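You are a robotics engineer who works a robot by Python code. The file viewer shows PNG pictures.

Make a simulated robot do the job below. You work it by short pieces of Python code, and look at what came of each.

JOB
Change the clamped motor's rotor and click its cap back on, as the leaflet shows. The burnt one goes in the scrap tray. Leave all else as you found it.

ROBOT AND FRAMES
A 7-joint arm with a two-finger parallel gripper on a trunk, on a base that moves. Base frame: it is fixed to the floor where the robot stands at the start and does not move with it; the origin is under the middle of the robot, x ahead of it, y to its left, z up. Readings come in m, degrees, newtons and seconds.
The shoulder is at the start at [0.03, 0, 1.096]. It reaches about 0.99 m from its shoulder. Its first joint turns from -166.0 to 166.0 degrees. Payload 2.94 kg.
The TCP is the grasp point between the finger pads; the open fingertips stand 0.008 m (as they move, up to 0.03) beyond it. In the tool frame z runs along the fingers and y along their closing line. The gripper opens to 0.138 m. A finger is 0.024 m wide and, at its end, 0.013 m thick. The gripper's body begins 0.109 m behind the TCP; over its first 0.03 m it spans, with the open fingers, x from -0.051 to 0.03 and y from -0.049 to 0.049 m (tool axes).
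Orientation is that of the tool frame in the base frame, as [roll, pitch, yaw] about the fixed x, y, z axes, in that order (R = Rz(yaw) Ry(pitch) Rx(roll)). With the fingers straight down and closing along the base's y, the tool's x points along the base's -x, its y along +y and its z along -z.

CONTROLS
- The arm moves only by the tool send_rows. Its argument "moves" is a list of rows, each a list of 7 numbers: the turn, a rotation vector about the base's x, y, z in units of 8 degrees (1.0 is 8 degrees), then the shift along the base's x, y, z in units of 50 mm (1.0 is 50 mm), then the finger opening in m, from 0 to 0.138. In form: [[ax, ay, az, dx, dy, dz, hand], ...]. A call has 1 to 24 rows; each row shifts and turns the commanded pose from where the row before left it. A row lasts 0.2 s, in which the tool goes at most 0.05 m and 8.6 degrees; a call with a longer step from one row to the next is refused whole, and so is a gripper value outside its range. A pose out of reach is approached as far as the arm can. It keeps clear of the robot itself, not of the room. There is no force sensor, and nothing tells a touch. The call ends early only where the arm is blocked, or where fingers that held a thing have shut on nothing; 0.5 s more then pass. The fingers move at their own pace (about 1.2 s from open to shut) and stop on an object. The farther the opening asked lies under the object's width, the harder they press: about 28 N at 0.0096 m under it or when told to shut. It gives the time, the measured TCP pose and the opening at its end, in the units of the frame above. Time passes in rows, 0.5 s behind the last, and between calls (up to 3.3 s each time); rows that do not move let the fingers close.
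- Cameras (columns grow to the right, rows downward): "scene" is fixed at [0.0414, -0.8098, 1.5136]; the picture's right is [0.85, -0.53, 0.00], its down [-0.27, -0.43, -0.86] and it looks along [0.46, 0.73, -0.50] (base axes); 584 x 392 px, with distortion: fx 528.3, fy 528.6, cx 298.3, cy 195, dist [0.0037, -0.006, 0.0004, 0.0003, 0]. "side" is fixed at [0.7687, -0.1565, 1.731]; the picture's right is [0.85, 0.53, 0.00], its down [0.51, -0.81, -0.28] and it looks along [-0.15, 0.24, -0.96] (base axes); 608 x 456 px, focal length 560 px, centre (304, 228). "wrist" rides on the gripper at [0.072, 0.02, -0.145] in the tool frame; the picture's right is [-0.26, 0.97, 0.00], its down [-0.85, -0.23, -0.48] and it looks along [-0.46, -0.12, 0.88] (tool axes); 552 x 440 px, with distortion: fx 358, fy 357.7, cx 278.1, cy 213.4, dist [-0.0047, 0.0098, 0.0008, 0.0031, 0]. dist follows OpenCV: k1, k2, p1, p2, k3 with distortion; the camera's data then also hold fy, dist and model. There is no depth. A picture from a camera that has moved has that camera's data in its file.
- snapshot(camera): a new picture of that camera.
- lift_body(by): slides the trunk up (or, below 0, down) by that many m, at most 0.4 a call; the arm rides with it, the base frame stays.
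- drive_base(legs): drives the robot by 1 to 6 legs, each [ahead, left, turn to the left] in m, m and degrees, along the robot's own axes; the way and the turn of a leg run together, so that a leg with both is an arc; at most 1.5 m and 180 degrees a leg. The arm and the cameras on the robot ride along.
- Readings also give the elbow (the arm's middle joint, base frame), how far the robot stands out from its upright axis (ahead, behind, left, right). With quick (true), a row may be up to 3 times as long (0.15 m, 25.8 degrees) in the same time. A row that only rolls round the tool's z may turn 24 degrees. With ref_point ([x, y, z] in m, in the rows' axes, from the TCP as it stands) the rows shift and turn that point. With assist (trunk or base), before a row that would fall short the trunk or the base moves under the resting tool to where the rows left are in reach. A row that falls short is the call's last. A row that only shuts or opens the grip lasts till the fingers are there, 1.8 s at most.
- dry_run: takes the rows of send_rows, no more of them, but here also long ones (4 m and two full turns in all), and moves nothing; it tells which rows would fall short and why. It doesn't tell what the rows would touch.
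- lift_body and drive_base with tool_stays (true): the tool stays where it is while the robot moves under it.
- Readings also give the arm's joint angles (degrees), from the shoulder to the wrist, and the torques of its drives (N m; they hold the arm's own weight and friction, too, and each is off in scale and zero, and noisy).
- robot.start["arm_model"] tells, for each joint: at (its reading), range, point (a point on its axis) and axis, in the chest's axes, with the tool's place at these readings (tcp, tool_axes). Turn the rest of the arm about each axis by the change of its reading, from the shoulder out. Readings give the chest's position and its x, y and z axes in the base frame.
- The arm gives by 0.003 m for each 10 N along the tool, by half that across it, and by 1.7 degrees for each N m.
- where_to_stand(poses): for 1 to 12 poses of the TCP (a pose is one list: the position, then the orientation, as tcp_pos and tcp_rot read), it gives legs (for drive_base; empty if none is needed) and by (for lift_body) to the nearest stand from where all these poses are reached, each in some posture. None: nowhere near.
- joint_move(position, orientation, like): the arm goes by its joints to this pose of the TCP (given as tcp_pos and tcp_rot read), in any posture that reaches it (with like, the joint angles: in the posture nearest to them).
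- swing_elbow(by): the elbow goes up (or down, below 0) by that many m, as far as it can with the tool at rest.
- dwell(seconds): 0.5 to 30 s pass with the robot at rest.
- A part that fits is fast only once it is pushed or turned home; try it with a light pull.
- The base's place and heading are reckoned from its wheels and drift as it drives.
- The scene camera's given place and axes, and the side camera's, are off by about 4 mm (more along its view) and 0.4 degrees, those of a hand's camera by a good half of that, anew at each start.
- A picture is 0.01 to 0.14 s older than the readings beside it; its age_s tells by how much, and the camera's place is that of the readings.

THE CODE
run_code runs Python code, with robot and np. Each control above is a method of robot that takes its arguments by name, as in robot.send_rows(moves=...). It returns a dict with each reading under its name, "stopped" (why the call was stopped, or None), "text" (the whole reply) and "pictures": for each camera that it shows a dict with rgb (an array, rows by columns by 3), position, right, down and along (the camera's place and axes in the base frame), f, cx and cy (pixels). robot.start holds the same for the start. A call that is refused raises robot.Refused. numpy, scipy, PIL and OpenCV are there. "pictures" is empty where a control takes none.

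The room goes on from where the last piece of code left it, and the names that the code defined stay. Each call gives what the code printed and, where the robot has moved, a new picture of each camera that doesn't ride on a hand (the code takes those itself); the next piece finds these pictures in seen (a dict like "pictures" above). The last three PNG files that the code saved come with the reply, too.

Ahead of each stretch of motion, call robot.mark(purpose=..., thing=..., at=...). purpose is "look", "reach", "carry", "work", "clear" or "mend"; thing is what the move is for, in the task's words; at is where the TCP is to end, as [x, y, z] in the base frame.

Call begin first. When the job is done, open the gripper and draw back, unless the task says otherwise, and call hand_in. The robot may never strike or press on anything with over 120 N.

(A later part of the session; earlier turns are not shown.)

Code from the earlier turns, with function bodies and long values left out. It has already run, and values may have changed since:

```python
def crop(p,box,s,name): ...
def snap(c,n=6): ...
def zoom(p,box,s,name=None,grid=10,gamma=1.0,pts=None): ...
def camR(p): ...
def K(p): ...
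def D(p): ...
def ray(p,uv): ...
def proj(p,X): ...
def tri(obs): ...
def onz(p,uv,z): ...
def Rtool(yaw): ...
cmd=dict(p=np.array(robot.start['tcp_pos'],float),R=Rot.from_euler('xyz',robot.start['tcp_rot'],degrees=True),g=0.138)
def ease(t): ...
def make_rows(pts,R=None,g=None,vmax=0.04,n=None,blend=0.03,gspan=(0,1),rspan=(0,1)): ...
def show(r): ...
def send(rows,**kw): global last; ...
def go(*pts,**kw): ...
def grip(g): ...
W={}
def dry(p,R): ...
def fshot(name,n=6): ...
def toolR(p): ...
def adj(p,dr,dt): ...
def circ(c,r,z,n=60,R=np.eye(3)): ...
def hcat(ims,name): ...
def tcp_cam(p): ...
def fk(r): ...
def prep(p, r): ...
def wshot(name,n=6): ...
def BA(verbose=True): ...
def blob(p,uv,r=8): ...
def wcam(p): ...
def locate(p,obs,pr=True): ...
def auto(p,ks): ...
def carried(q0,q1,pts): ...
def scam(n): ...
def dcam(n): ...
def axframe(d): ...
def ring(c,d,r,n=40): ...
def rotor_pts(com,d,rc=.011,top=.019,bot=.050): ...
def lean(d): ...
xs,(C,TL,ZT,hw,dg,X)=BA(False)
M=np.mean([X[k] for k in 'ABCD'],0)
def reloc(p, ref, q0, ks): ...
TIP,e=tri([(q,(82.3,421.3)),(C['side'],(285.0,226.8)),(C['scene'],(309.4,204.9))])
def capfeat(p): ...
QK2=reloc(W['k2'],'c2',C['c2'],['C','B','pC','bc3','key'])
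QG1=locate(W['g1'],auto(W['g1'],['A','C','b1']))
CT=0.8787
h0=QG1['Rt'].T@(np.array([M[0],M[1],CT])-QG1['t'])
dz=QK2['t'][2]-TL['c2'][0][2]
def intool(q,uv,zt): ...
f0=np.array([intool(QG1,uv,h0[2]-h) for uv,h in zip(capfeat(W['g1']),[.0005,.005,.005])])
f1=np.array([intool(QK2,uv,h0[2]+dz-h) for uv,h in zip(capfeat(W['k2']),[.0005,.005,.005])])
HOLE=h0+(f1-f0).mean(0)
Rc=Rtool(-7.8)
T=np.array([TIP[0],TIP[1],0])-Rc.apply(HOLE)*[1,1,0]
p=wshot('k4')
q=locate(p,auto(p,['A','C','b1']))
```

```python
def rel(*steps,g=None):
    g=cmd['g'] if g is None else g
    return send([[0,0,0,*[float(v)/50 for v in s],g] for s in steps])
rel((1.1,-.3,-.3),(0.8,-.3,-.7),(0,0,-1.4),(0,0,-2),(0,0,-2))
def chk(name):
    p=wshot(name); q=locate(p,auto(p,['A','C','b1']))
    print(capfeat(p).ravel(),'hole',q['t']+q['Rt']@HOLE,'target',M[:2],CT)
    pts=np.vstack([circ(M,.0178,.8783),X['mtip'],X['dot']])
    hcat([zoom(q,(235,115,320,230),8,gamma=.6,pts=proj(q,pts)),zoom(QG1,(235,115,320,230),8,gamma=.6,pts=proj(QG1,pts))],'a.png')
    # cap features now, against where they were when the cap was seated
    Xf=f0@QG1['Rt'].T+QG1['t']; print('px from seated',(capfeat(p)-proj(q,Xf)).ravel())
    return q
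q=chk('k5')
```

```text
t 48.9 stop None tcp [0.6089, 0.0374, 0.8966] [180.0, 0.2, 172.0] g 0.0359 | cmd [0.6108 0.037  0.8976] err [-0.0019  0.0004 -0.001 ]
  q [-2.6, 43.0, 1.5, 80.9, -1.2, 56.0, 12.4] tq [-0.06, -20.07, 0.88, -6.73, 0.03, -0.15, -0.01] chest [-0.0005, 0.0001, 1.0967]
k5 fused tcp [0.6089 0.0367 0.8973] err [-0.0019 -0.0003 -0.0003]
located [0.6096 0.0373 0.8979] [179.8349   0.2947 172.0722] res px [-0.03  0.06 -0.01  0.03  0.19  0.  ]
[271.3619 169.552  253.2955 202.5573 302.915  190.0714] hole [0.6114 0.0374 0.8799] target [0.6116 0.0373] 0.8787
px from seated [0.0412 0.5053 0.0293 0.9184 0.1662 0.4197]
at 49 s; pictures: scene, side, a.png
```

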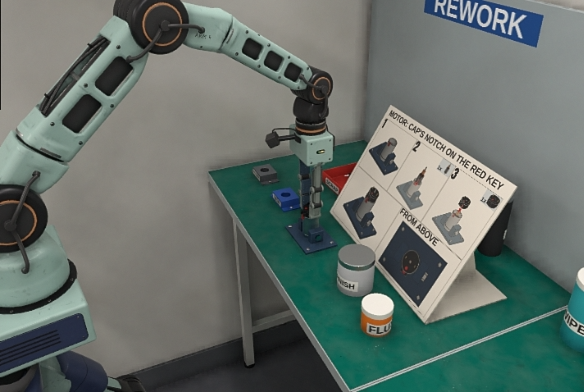

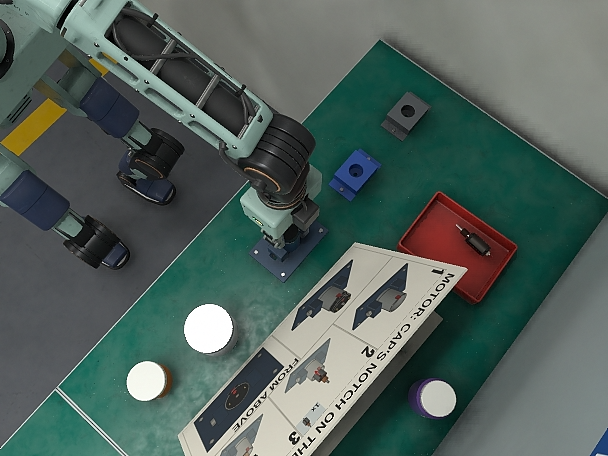

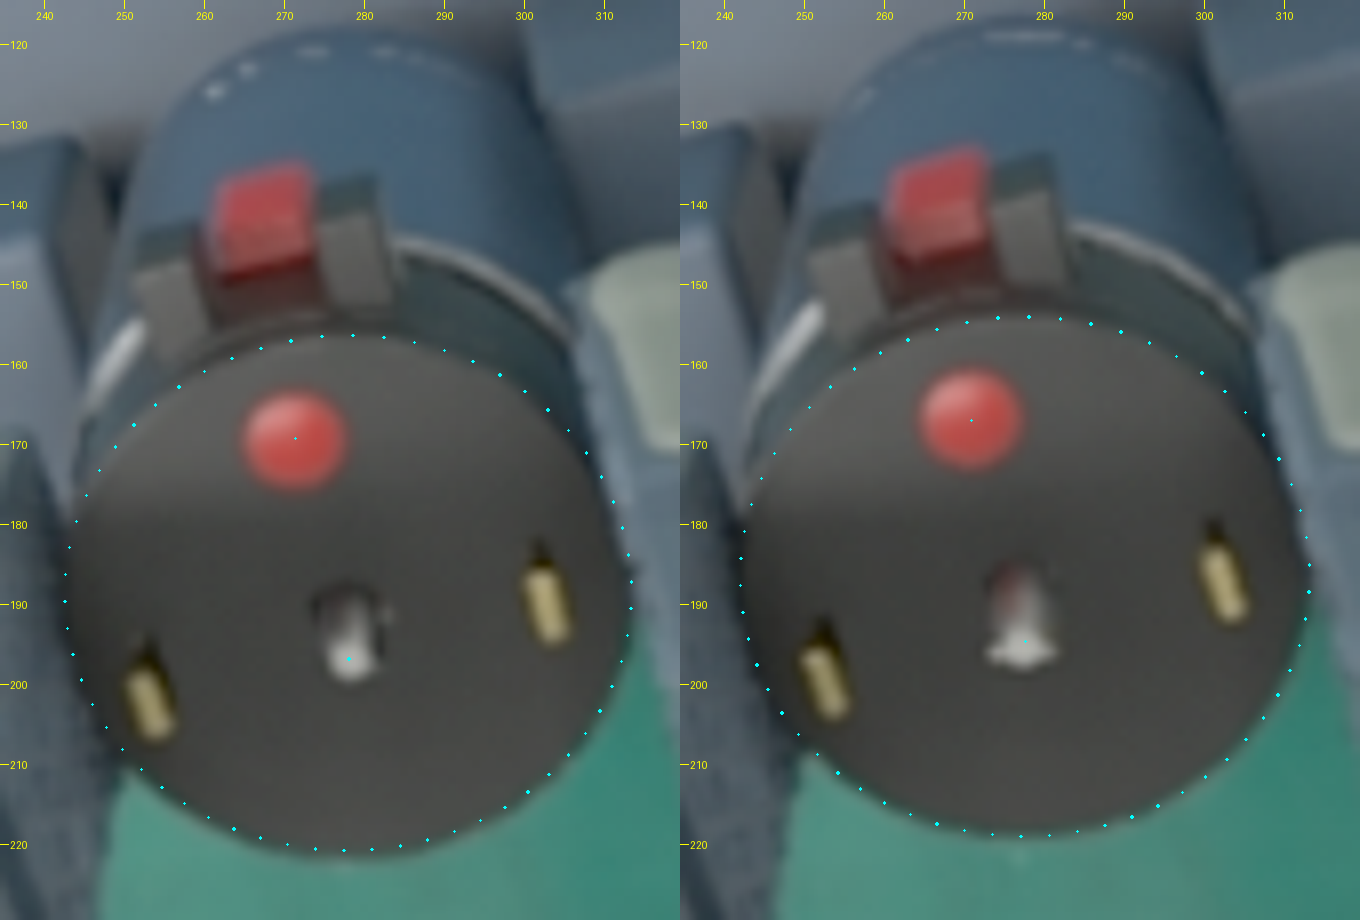

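```python
robot.mark(purpose='work',thing="motor's cap",at=[0.6097,0.0373,0.8967])
rel((0,0,-1.5),(0,0,-2),(0,0,-2),(0,0,-1.5))
q=chk('k6')
```

```text
t 50.0 stop None tcp [0.6092, 0.0365, 0.8967] [179.9, 0.3, 172.0] g 0.0359 | cmd [0.6108 0.037  0.8906] err [-0.0016 -0.0005  0.0061]
  q [-2.6, 43.2, 1.5, 80.8, -1.2, 55.7, 12.4] tq [-0.59, -14.27, 0.88, -3.89, -0.03, -0.85, 0.08] chest [-0.0006, -0.0004, 1.0947]
k6 fused tcp [0.6099 0.0366 0.8961] err [-0.0009 -0.0004  0.0055]
located [0.6099 0.0372 0.8964] [179.7539   0.3166 172.0541] res px [ 0.1   0.02 -0.08 -0.02  0.06 -0.01]
[271.3942 169.7927 253.2709 202.7916 302.9364 190.3554] hole [0.6117 0.0373 0.8783] target [0.6116 0.0373] 0.8787
px from seated [ 0.2331  0.1518  0.2916  0.2775  0.0588 -0.0391]
at 50 s; pictures: scene, side, a.png
```

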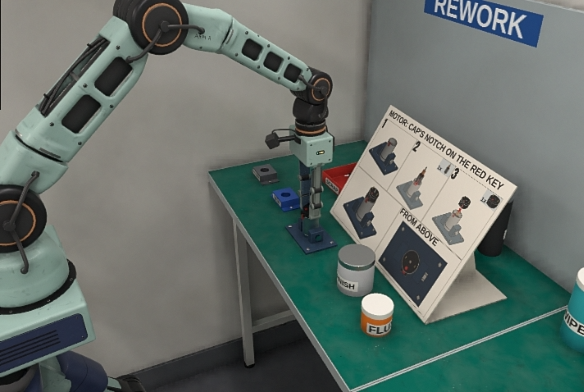

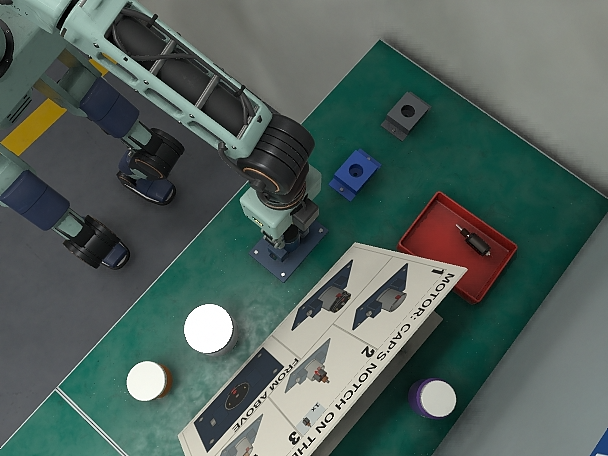

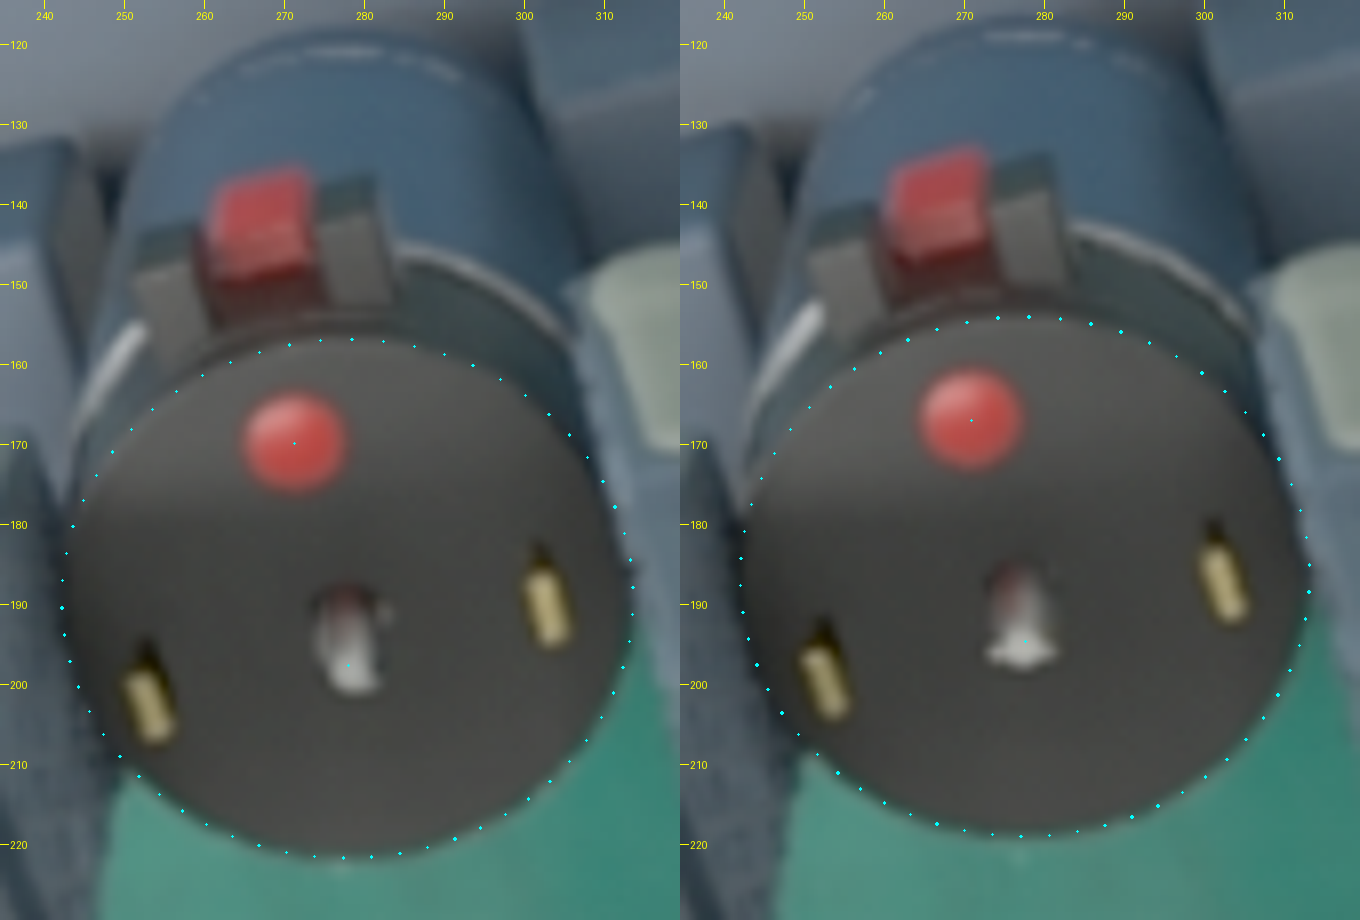

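```python
robot.mark(purpose='work',thing="motor's cap",at=[0.6097,0.0373,0.8970])
rel((0,0,2.5),(0,0,3),(0,0,2),(0,0,1),(0,0,0.8))
q=chk('k7')
```

```text
t 51.1 stop None tcp [0.6092, 0.0364, 0.8967] [179.9, 0.3, 172.0] g 0.0359 | cmd [0.6108 0.037  0.8999] err [-0.0016 -0.0006 -0.0032]
  q [-2.6, 42.8, 1.5, 81.2, -1.1, 55.6, 12.3] tq [0.31, -24.51, 1.16, -7.55, -0.01, 0.86, -0.03] chest [0.0009, 0.0004, 1.0958]
k7 fused tcp [0.61   0.0369 0.8971] err [-0.0008 -0.0001 -0.0028]
located [0.6097 0.0373 0.8968] [179.7679   0.2851 172.0589] res px [ 0.05  0.14  0.03 -0.13 -0.04 -0.11]
[271.3587 169.7918 253.2859 202.838  302.9471 190.1322] hole [0.6116 0.0374 0.8788] target [0.6116 0.0373] 0.8787
px from seated [ 0.1689  0.1793  0.2375  0.4394  0.1291 -0.1856]
at 51 s; pictures: scene, side, a.png
```

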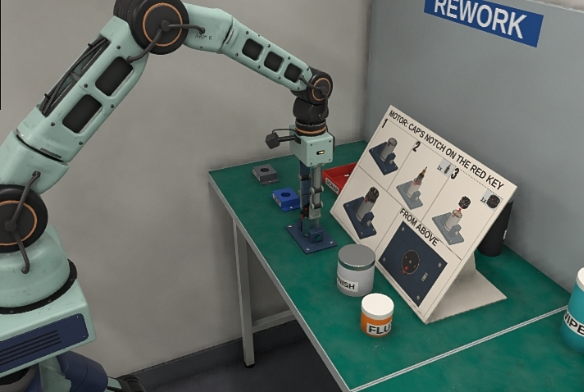

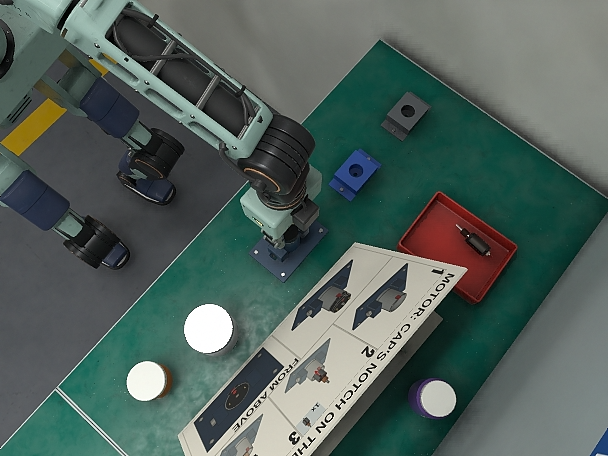

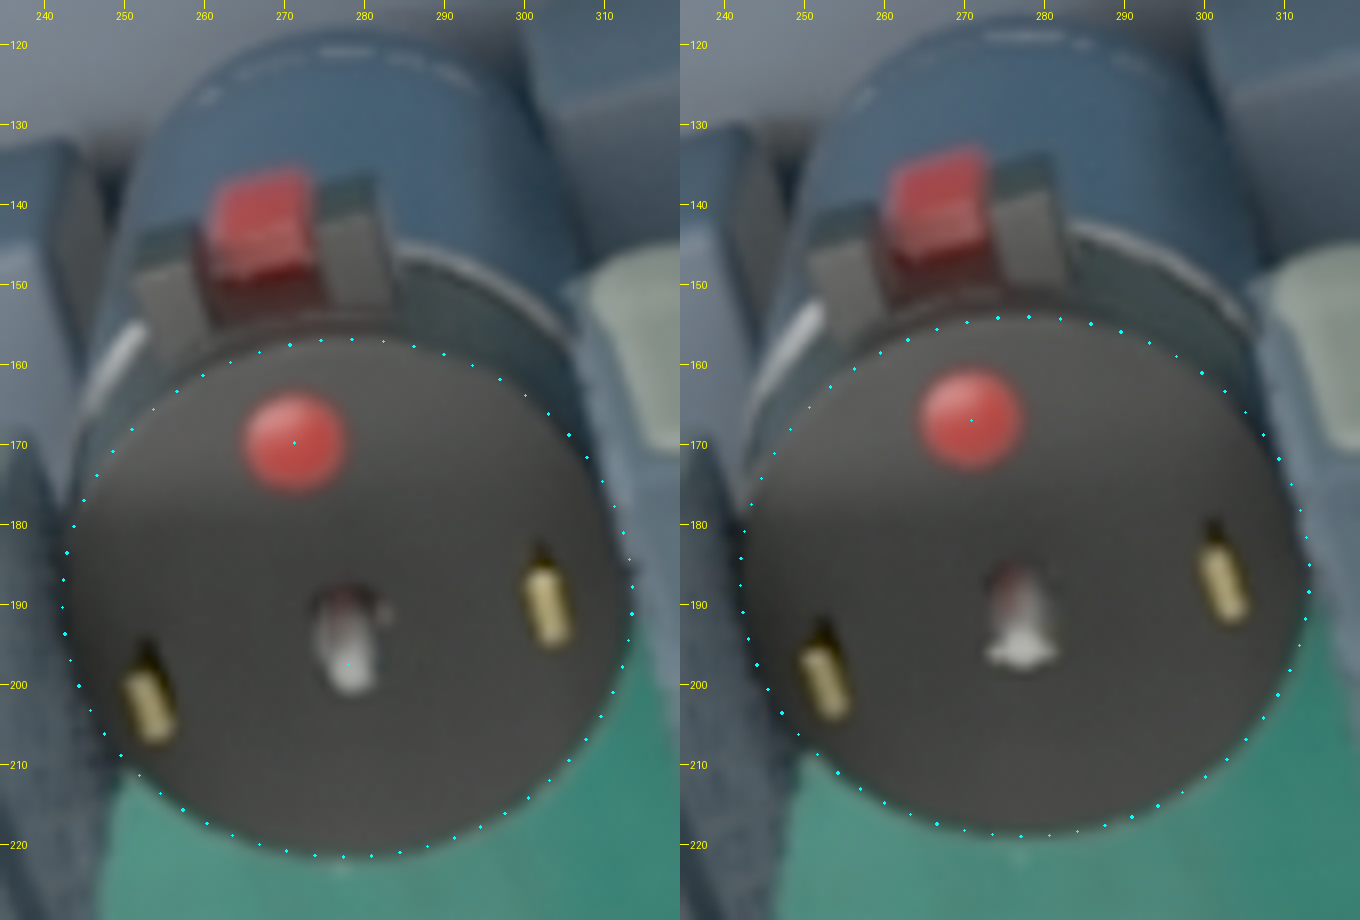

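```python
robot.mark(purpose='clear',thing="motor's cap",at=[0.52,0.09,1.03])
send([[0,0,0,0,0,-2.3/50,0.024],[0,0,0,0,0,0,0.056]])
go(cmd['p']+[0,0,0.08],[0.52,0.09,1.03],g=0.10,gspan=(.3,1),n=10,blend=0.04)
p=wshot('end'); fshot('end'); q=locate(p,auto(p,['A','C','b1']))
pts=np.vstack([circ(M,.0178,.8783),X['mtip'],X['dot']])
zoom(q,(0,0,552,440),2,'a.png',gamma=.7,grid=50)
u,v=proj(q,X['mtip'])[0].astype(int)
hcat([zoom(q,(u-30,v-50,u+35,v+20),9,gamma=.6,pts=proj(q,pts)),zoom(scam('end'),(295,195,325,235),14,gamma=.6),zoom(scam('start'),(295,195,325,235),14,gamma=.6)],'b.png')
hcat([zoom(dcam('end'),(100,40,608,456),1.4,grid=0),zoom(dcam('start'),(100,40,608,456),1.4,grid=0)],'c.png')
```

```text
t 52.0 stop None tcp [0.6089, 0.036, 0.8955] [-179.7, 0.1, 172.0] g 0.0557 | cmd [0.6108 0.037  0.8976] err [-0.0019 -0.001  -0.0021]
  q [-2.9, 43.1, 1.3, 80.9, -1.4, 56.0, 12.6] tq [-0.86, -21.29, 0.89, -7.53, -0.07, 0.08, 0.05] chest [0.001, -0.0003, 1.0972]
t 54.3 stop None tcp [0.5192, 0.0898, 1.0305] [-179.9, 0.1, 171.9] g 0.0996 | cmd [0.52 0.09 1.03] err [-0.0008 -0.0002  0.0005]
  q [-8.4, 21.6, 2.6, 93.3, -1.2, 65.0, 19.4] tq [-0.17, -16.64, 0.71, -8.11, 0.11, 0.09, 0.0] chest [0.0011, -0.0003, 1.0971]
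end fused tcp [0.5192 0.089  1.0306] err [-0.0008 -0.001   0.0006]
located [0.5194 0.0888 1.0304] [179.996    0.1846 171.9072] res px [ 0.15 -0.38  0.21 -0.04 -5.14  4.09]
at 54 s; pictures: scene, side, a.png, b.png, c.png
```

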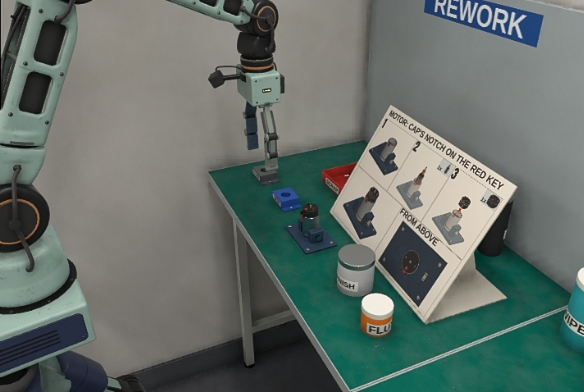

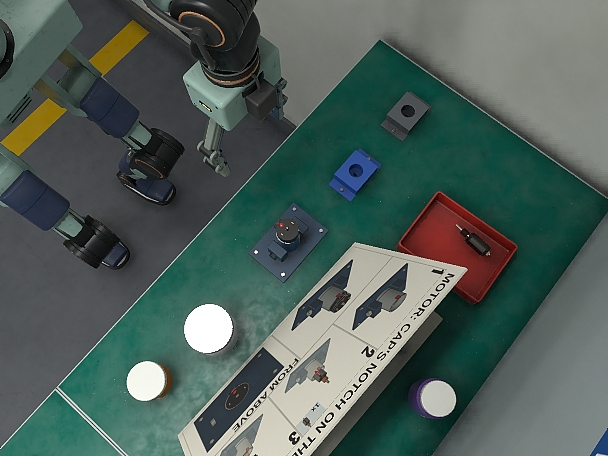

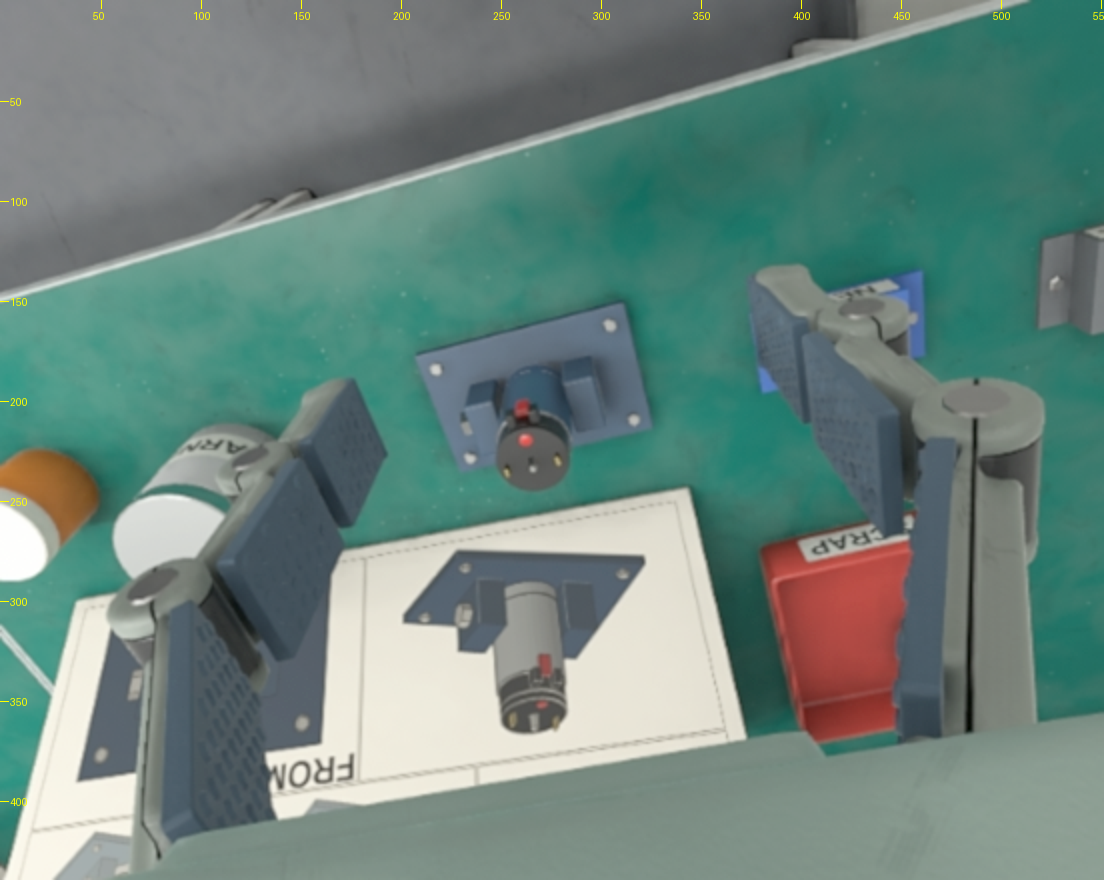

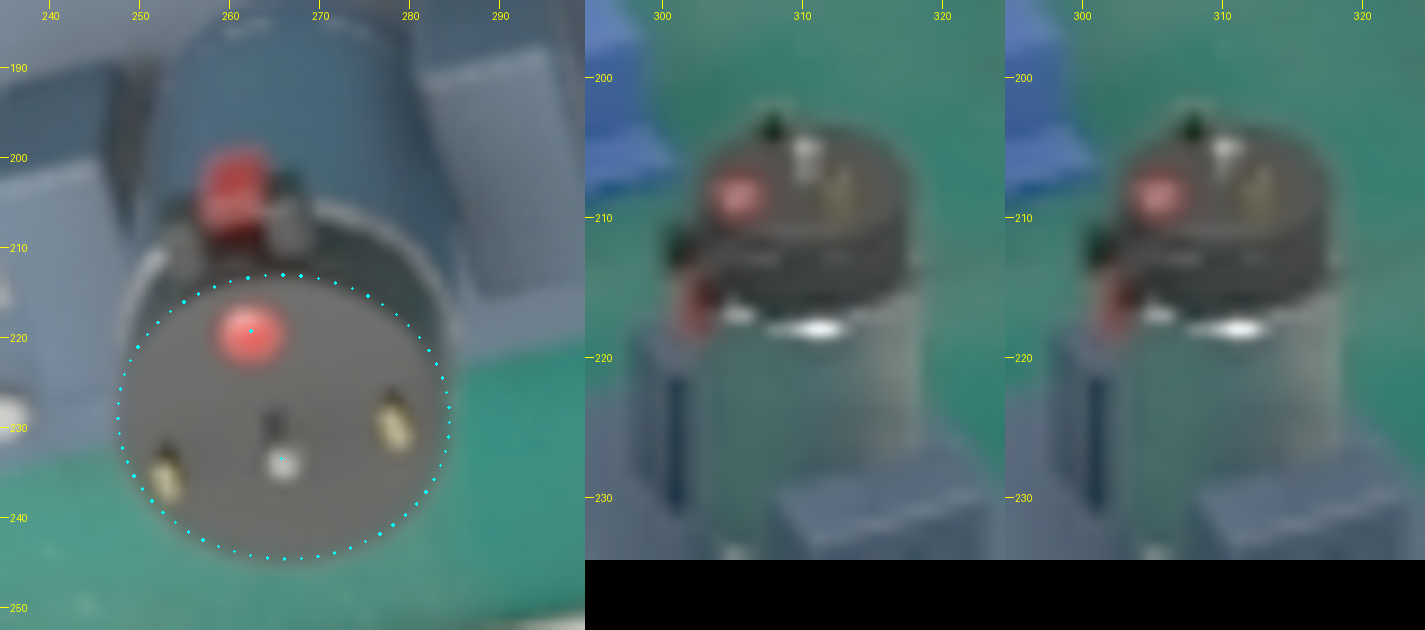

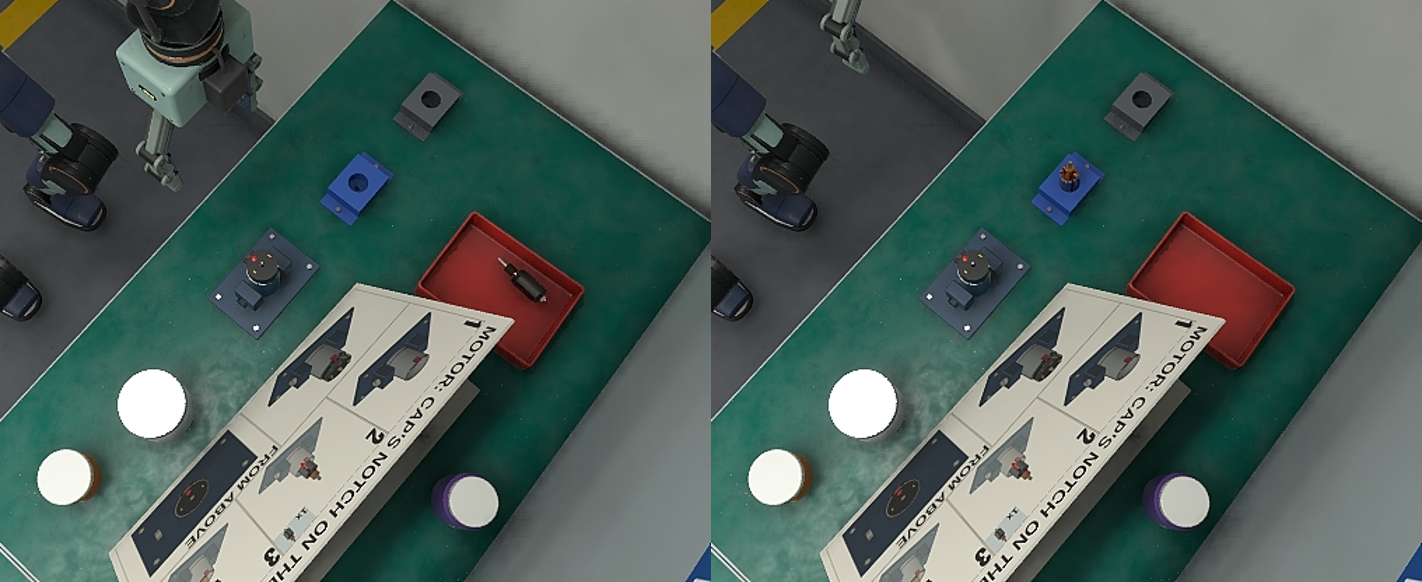

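Request:
hand_in()

```text
Handed in.
```

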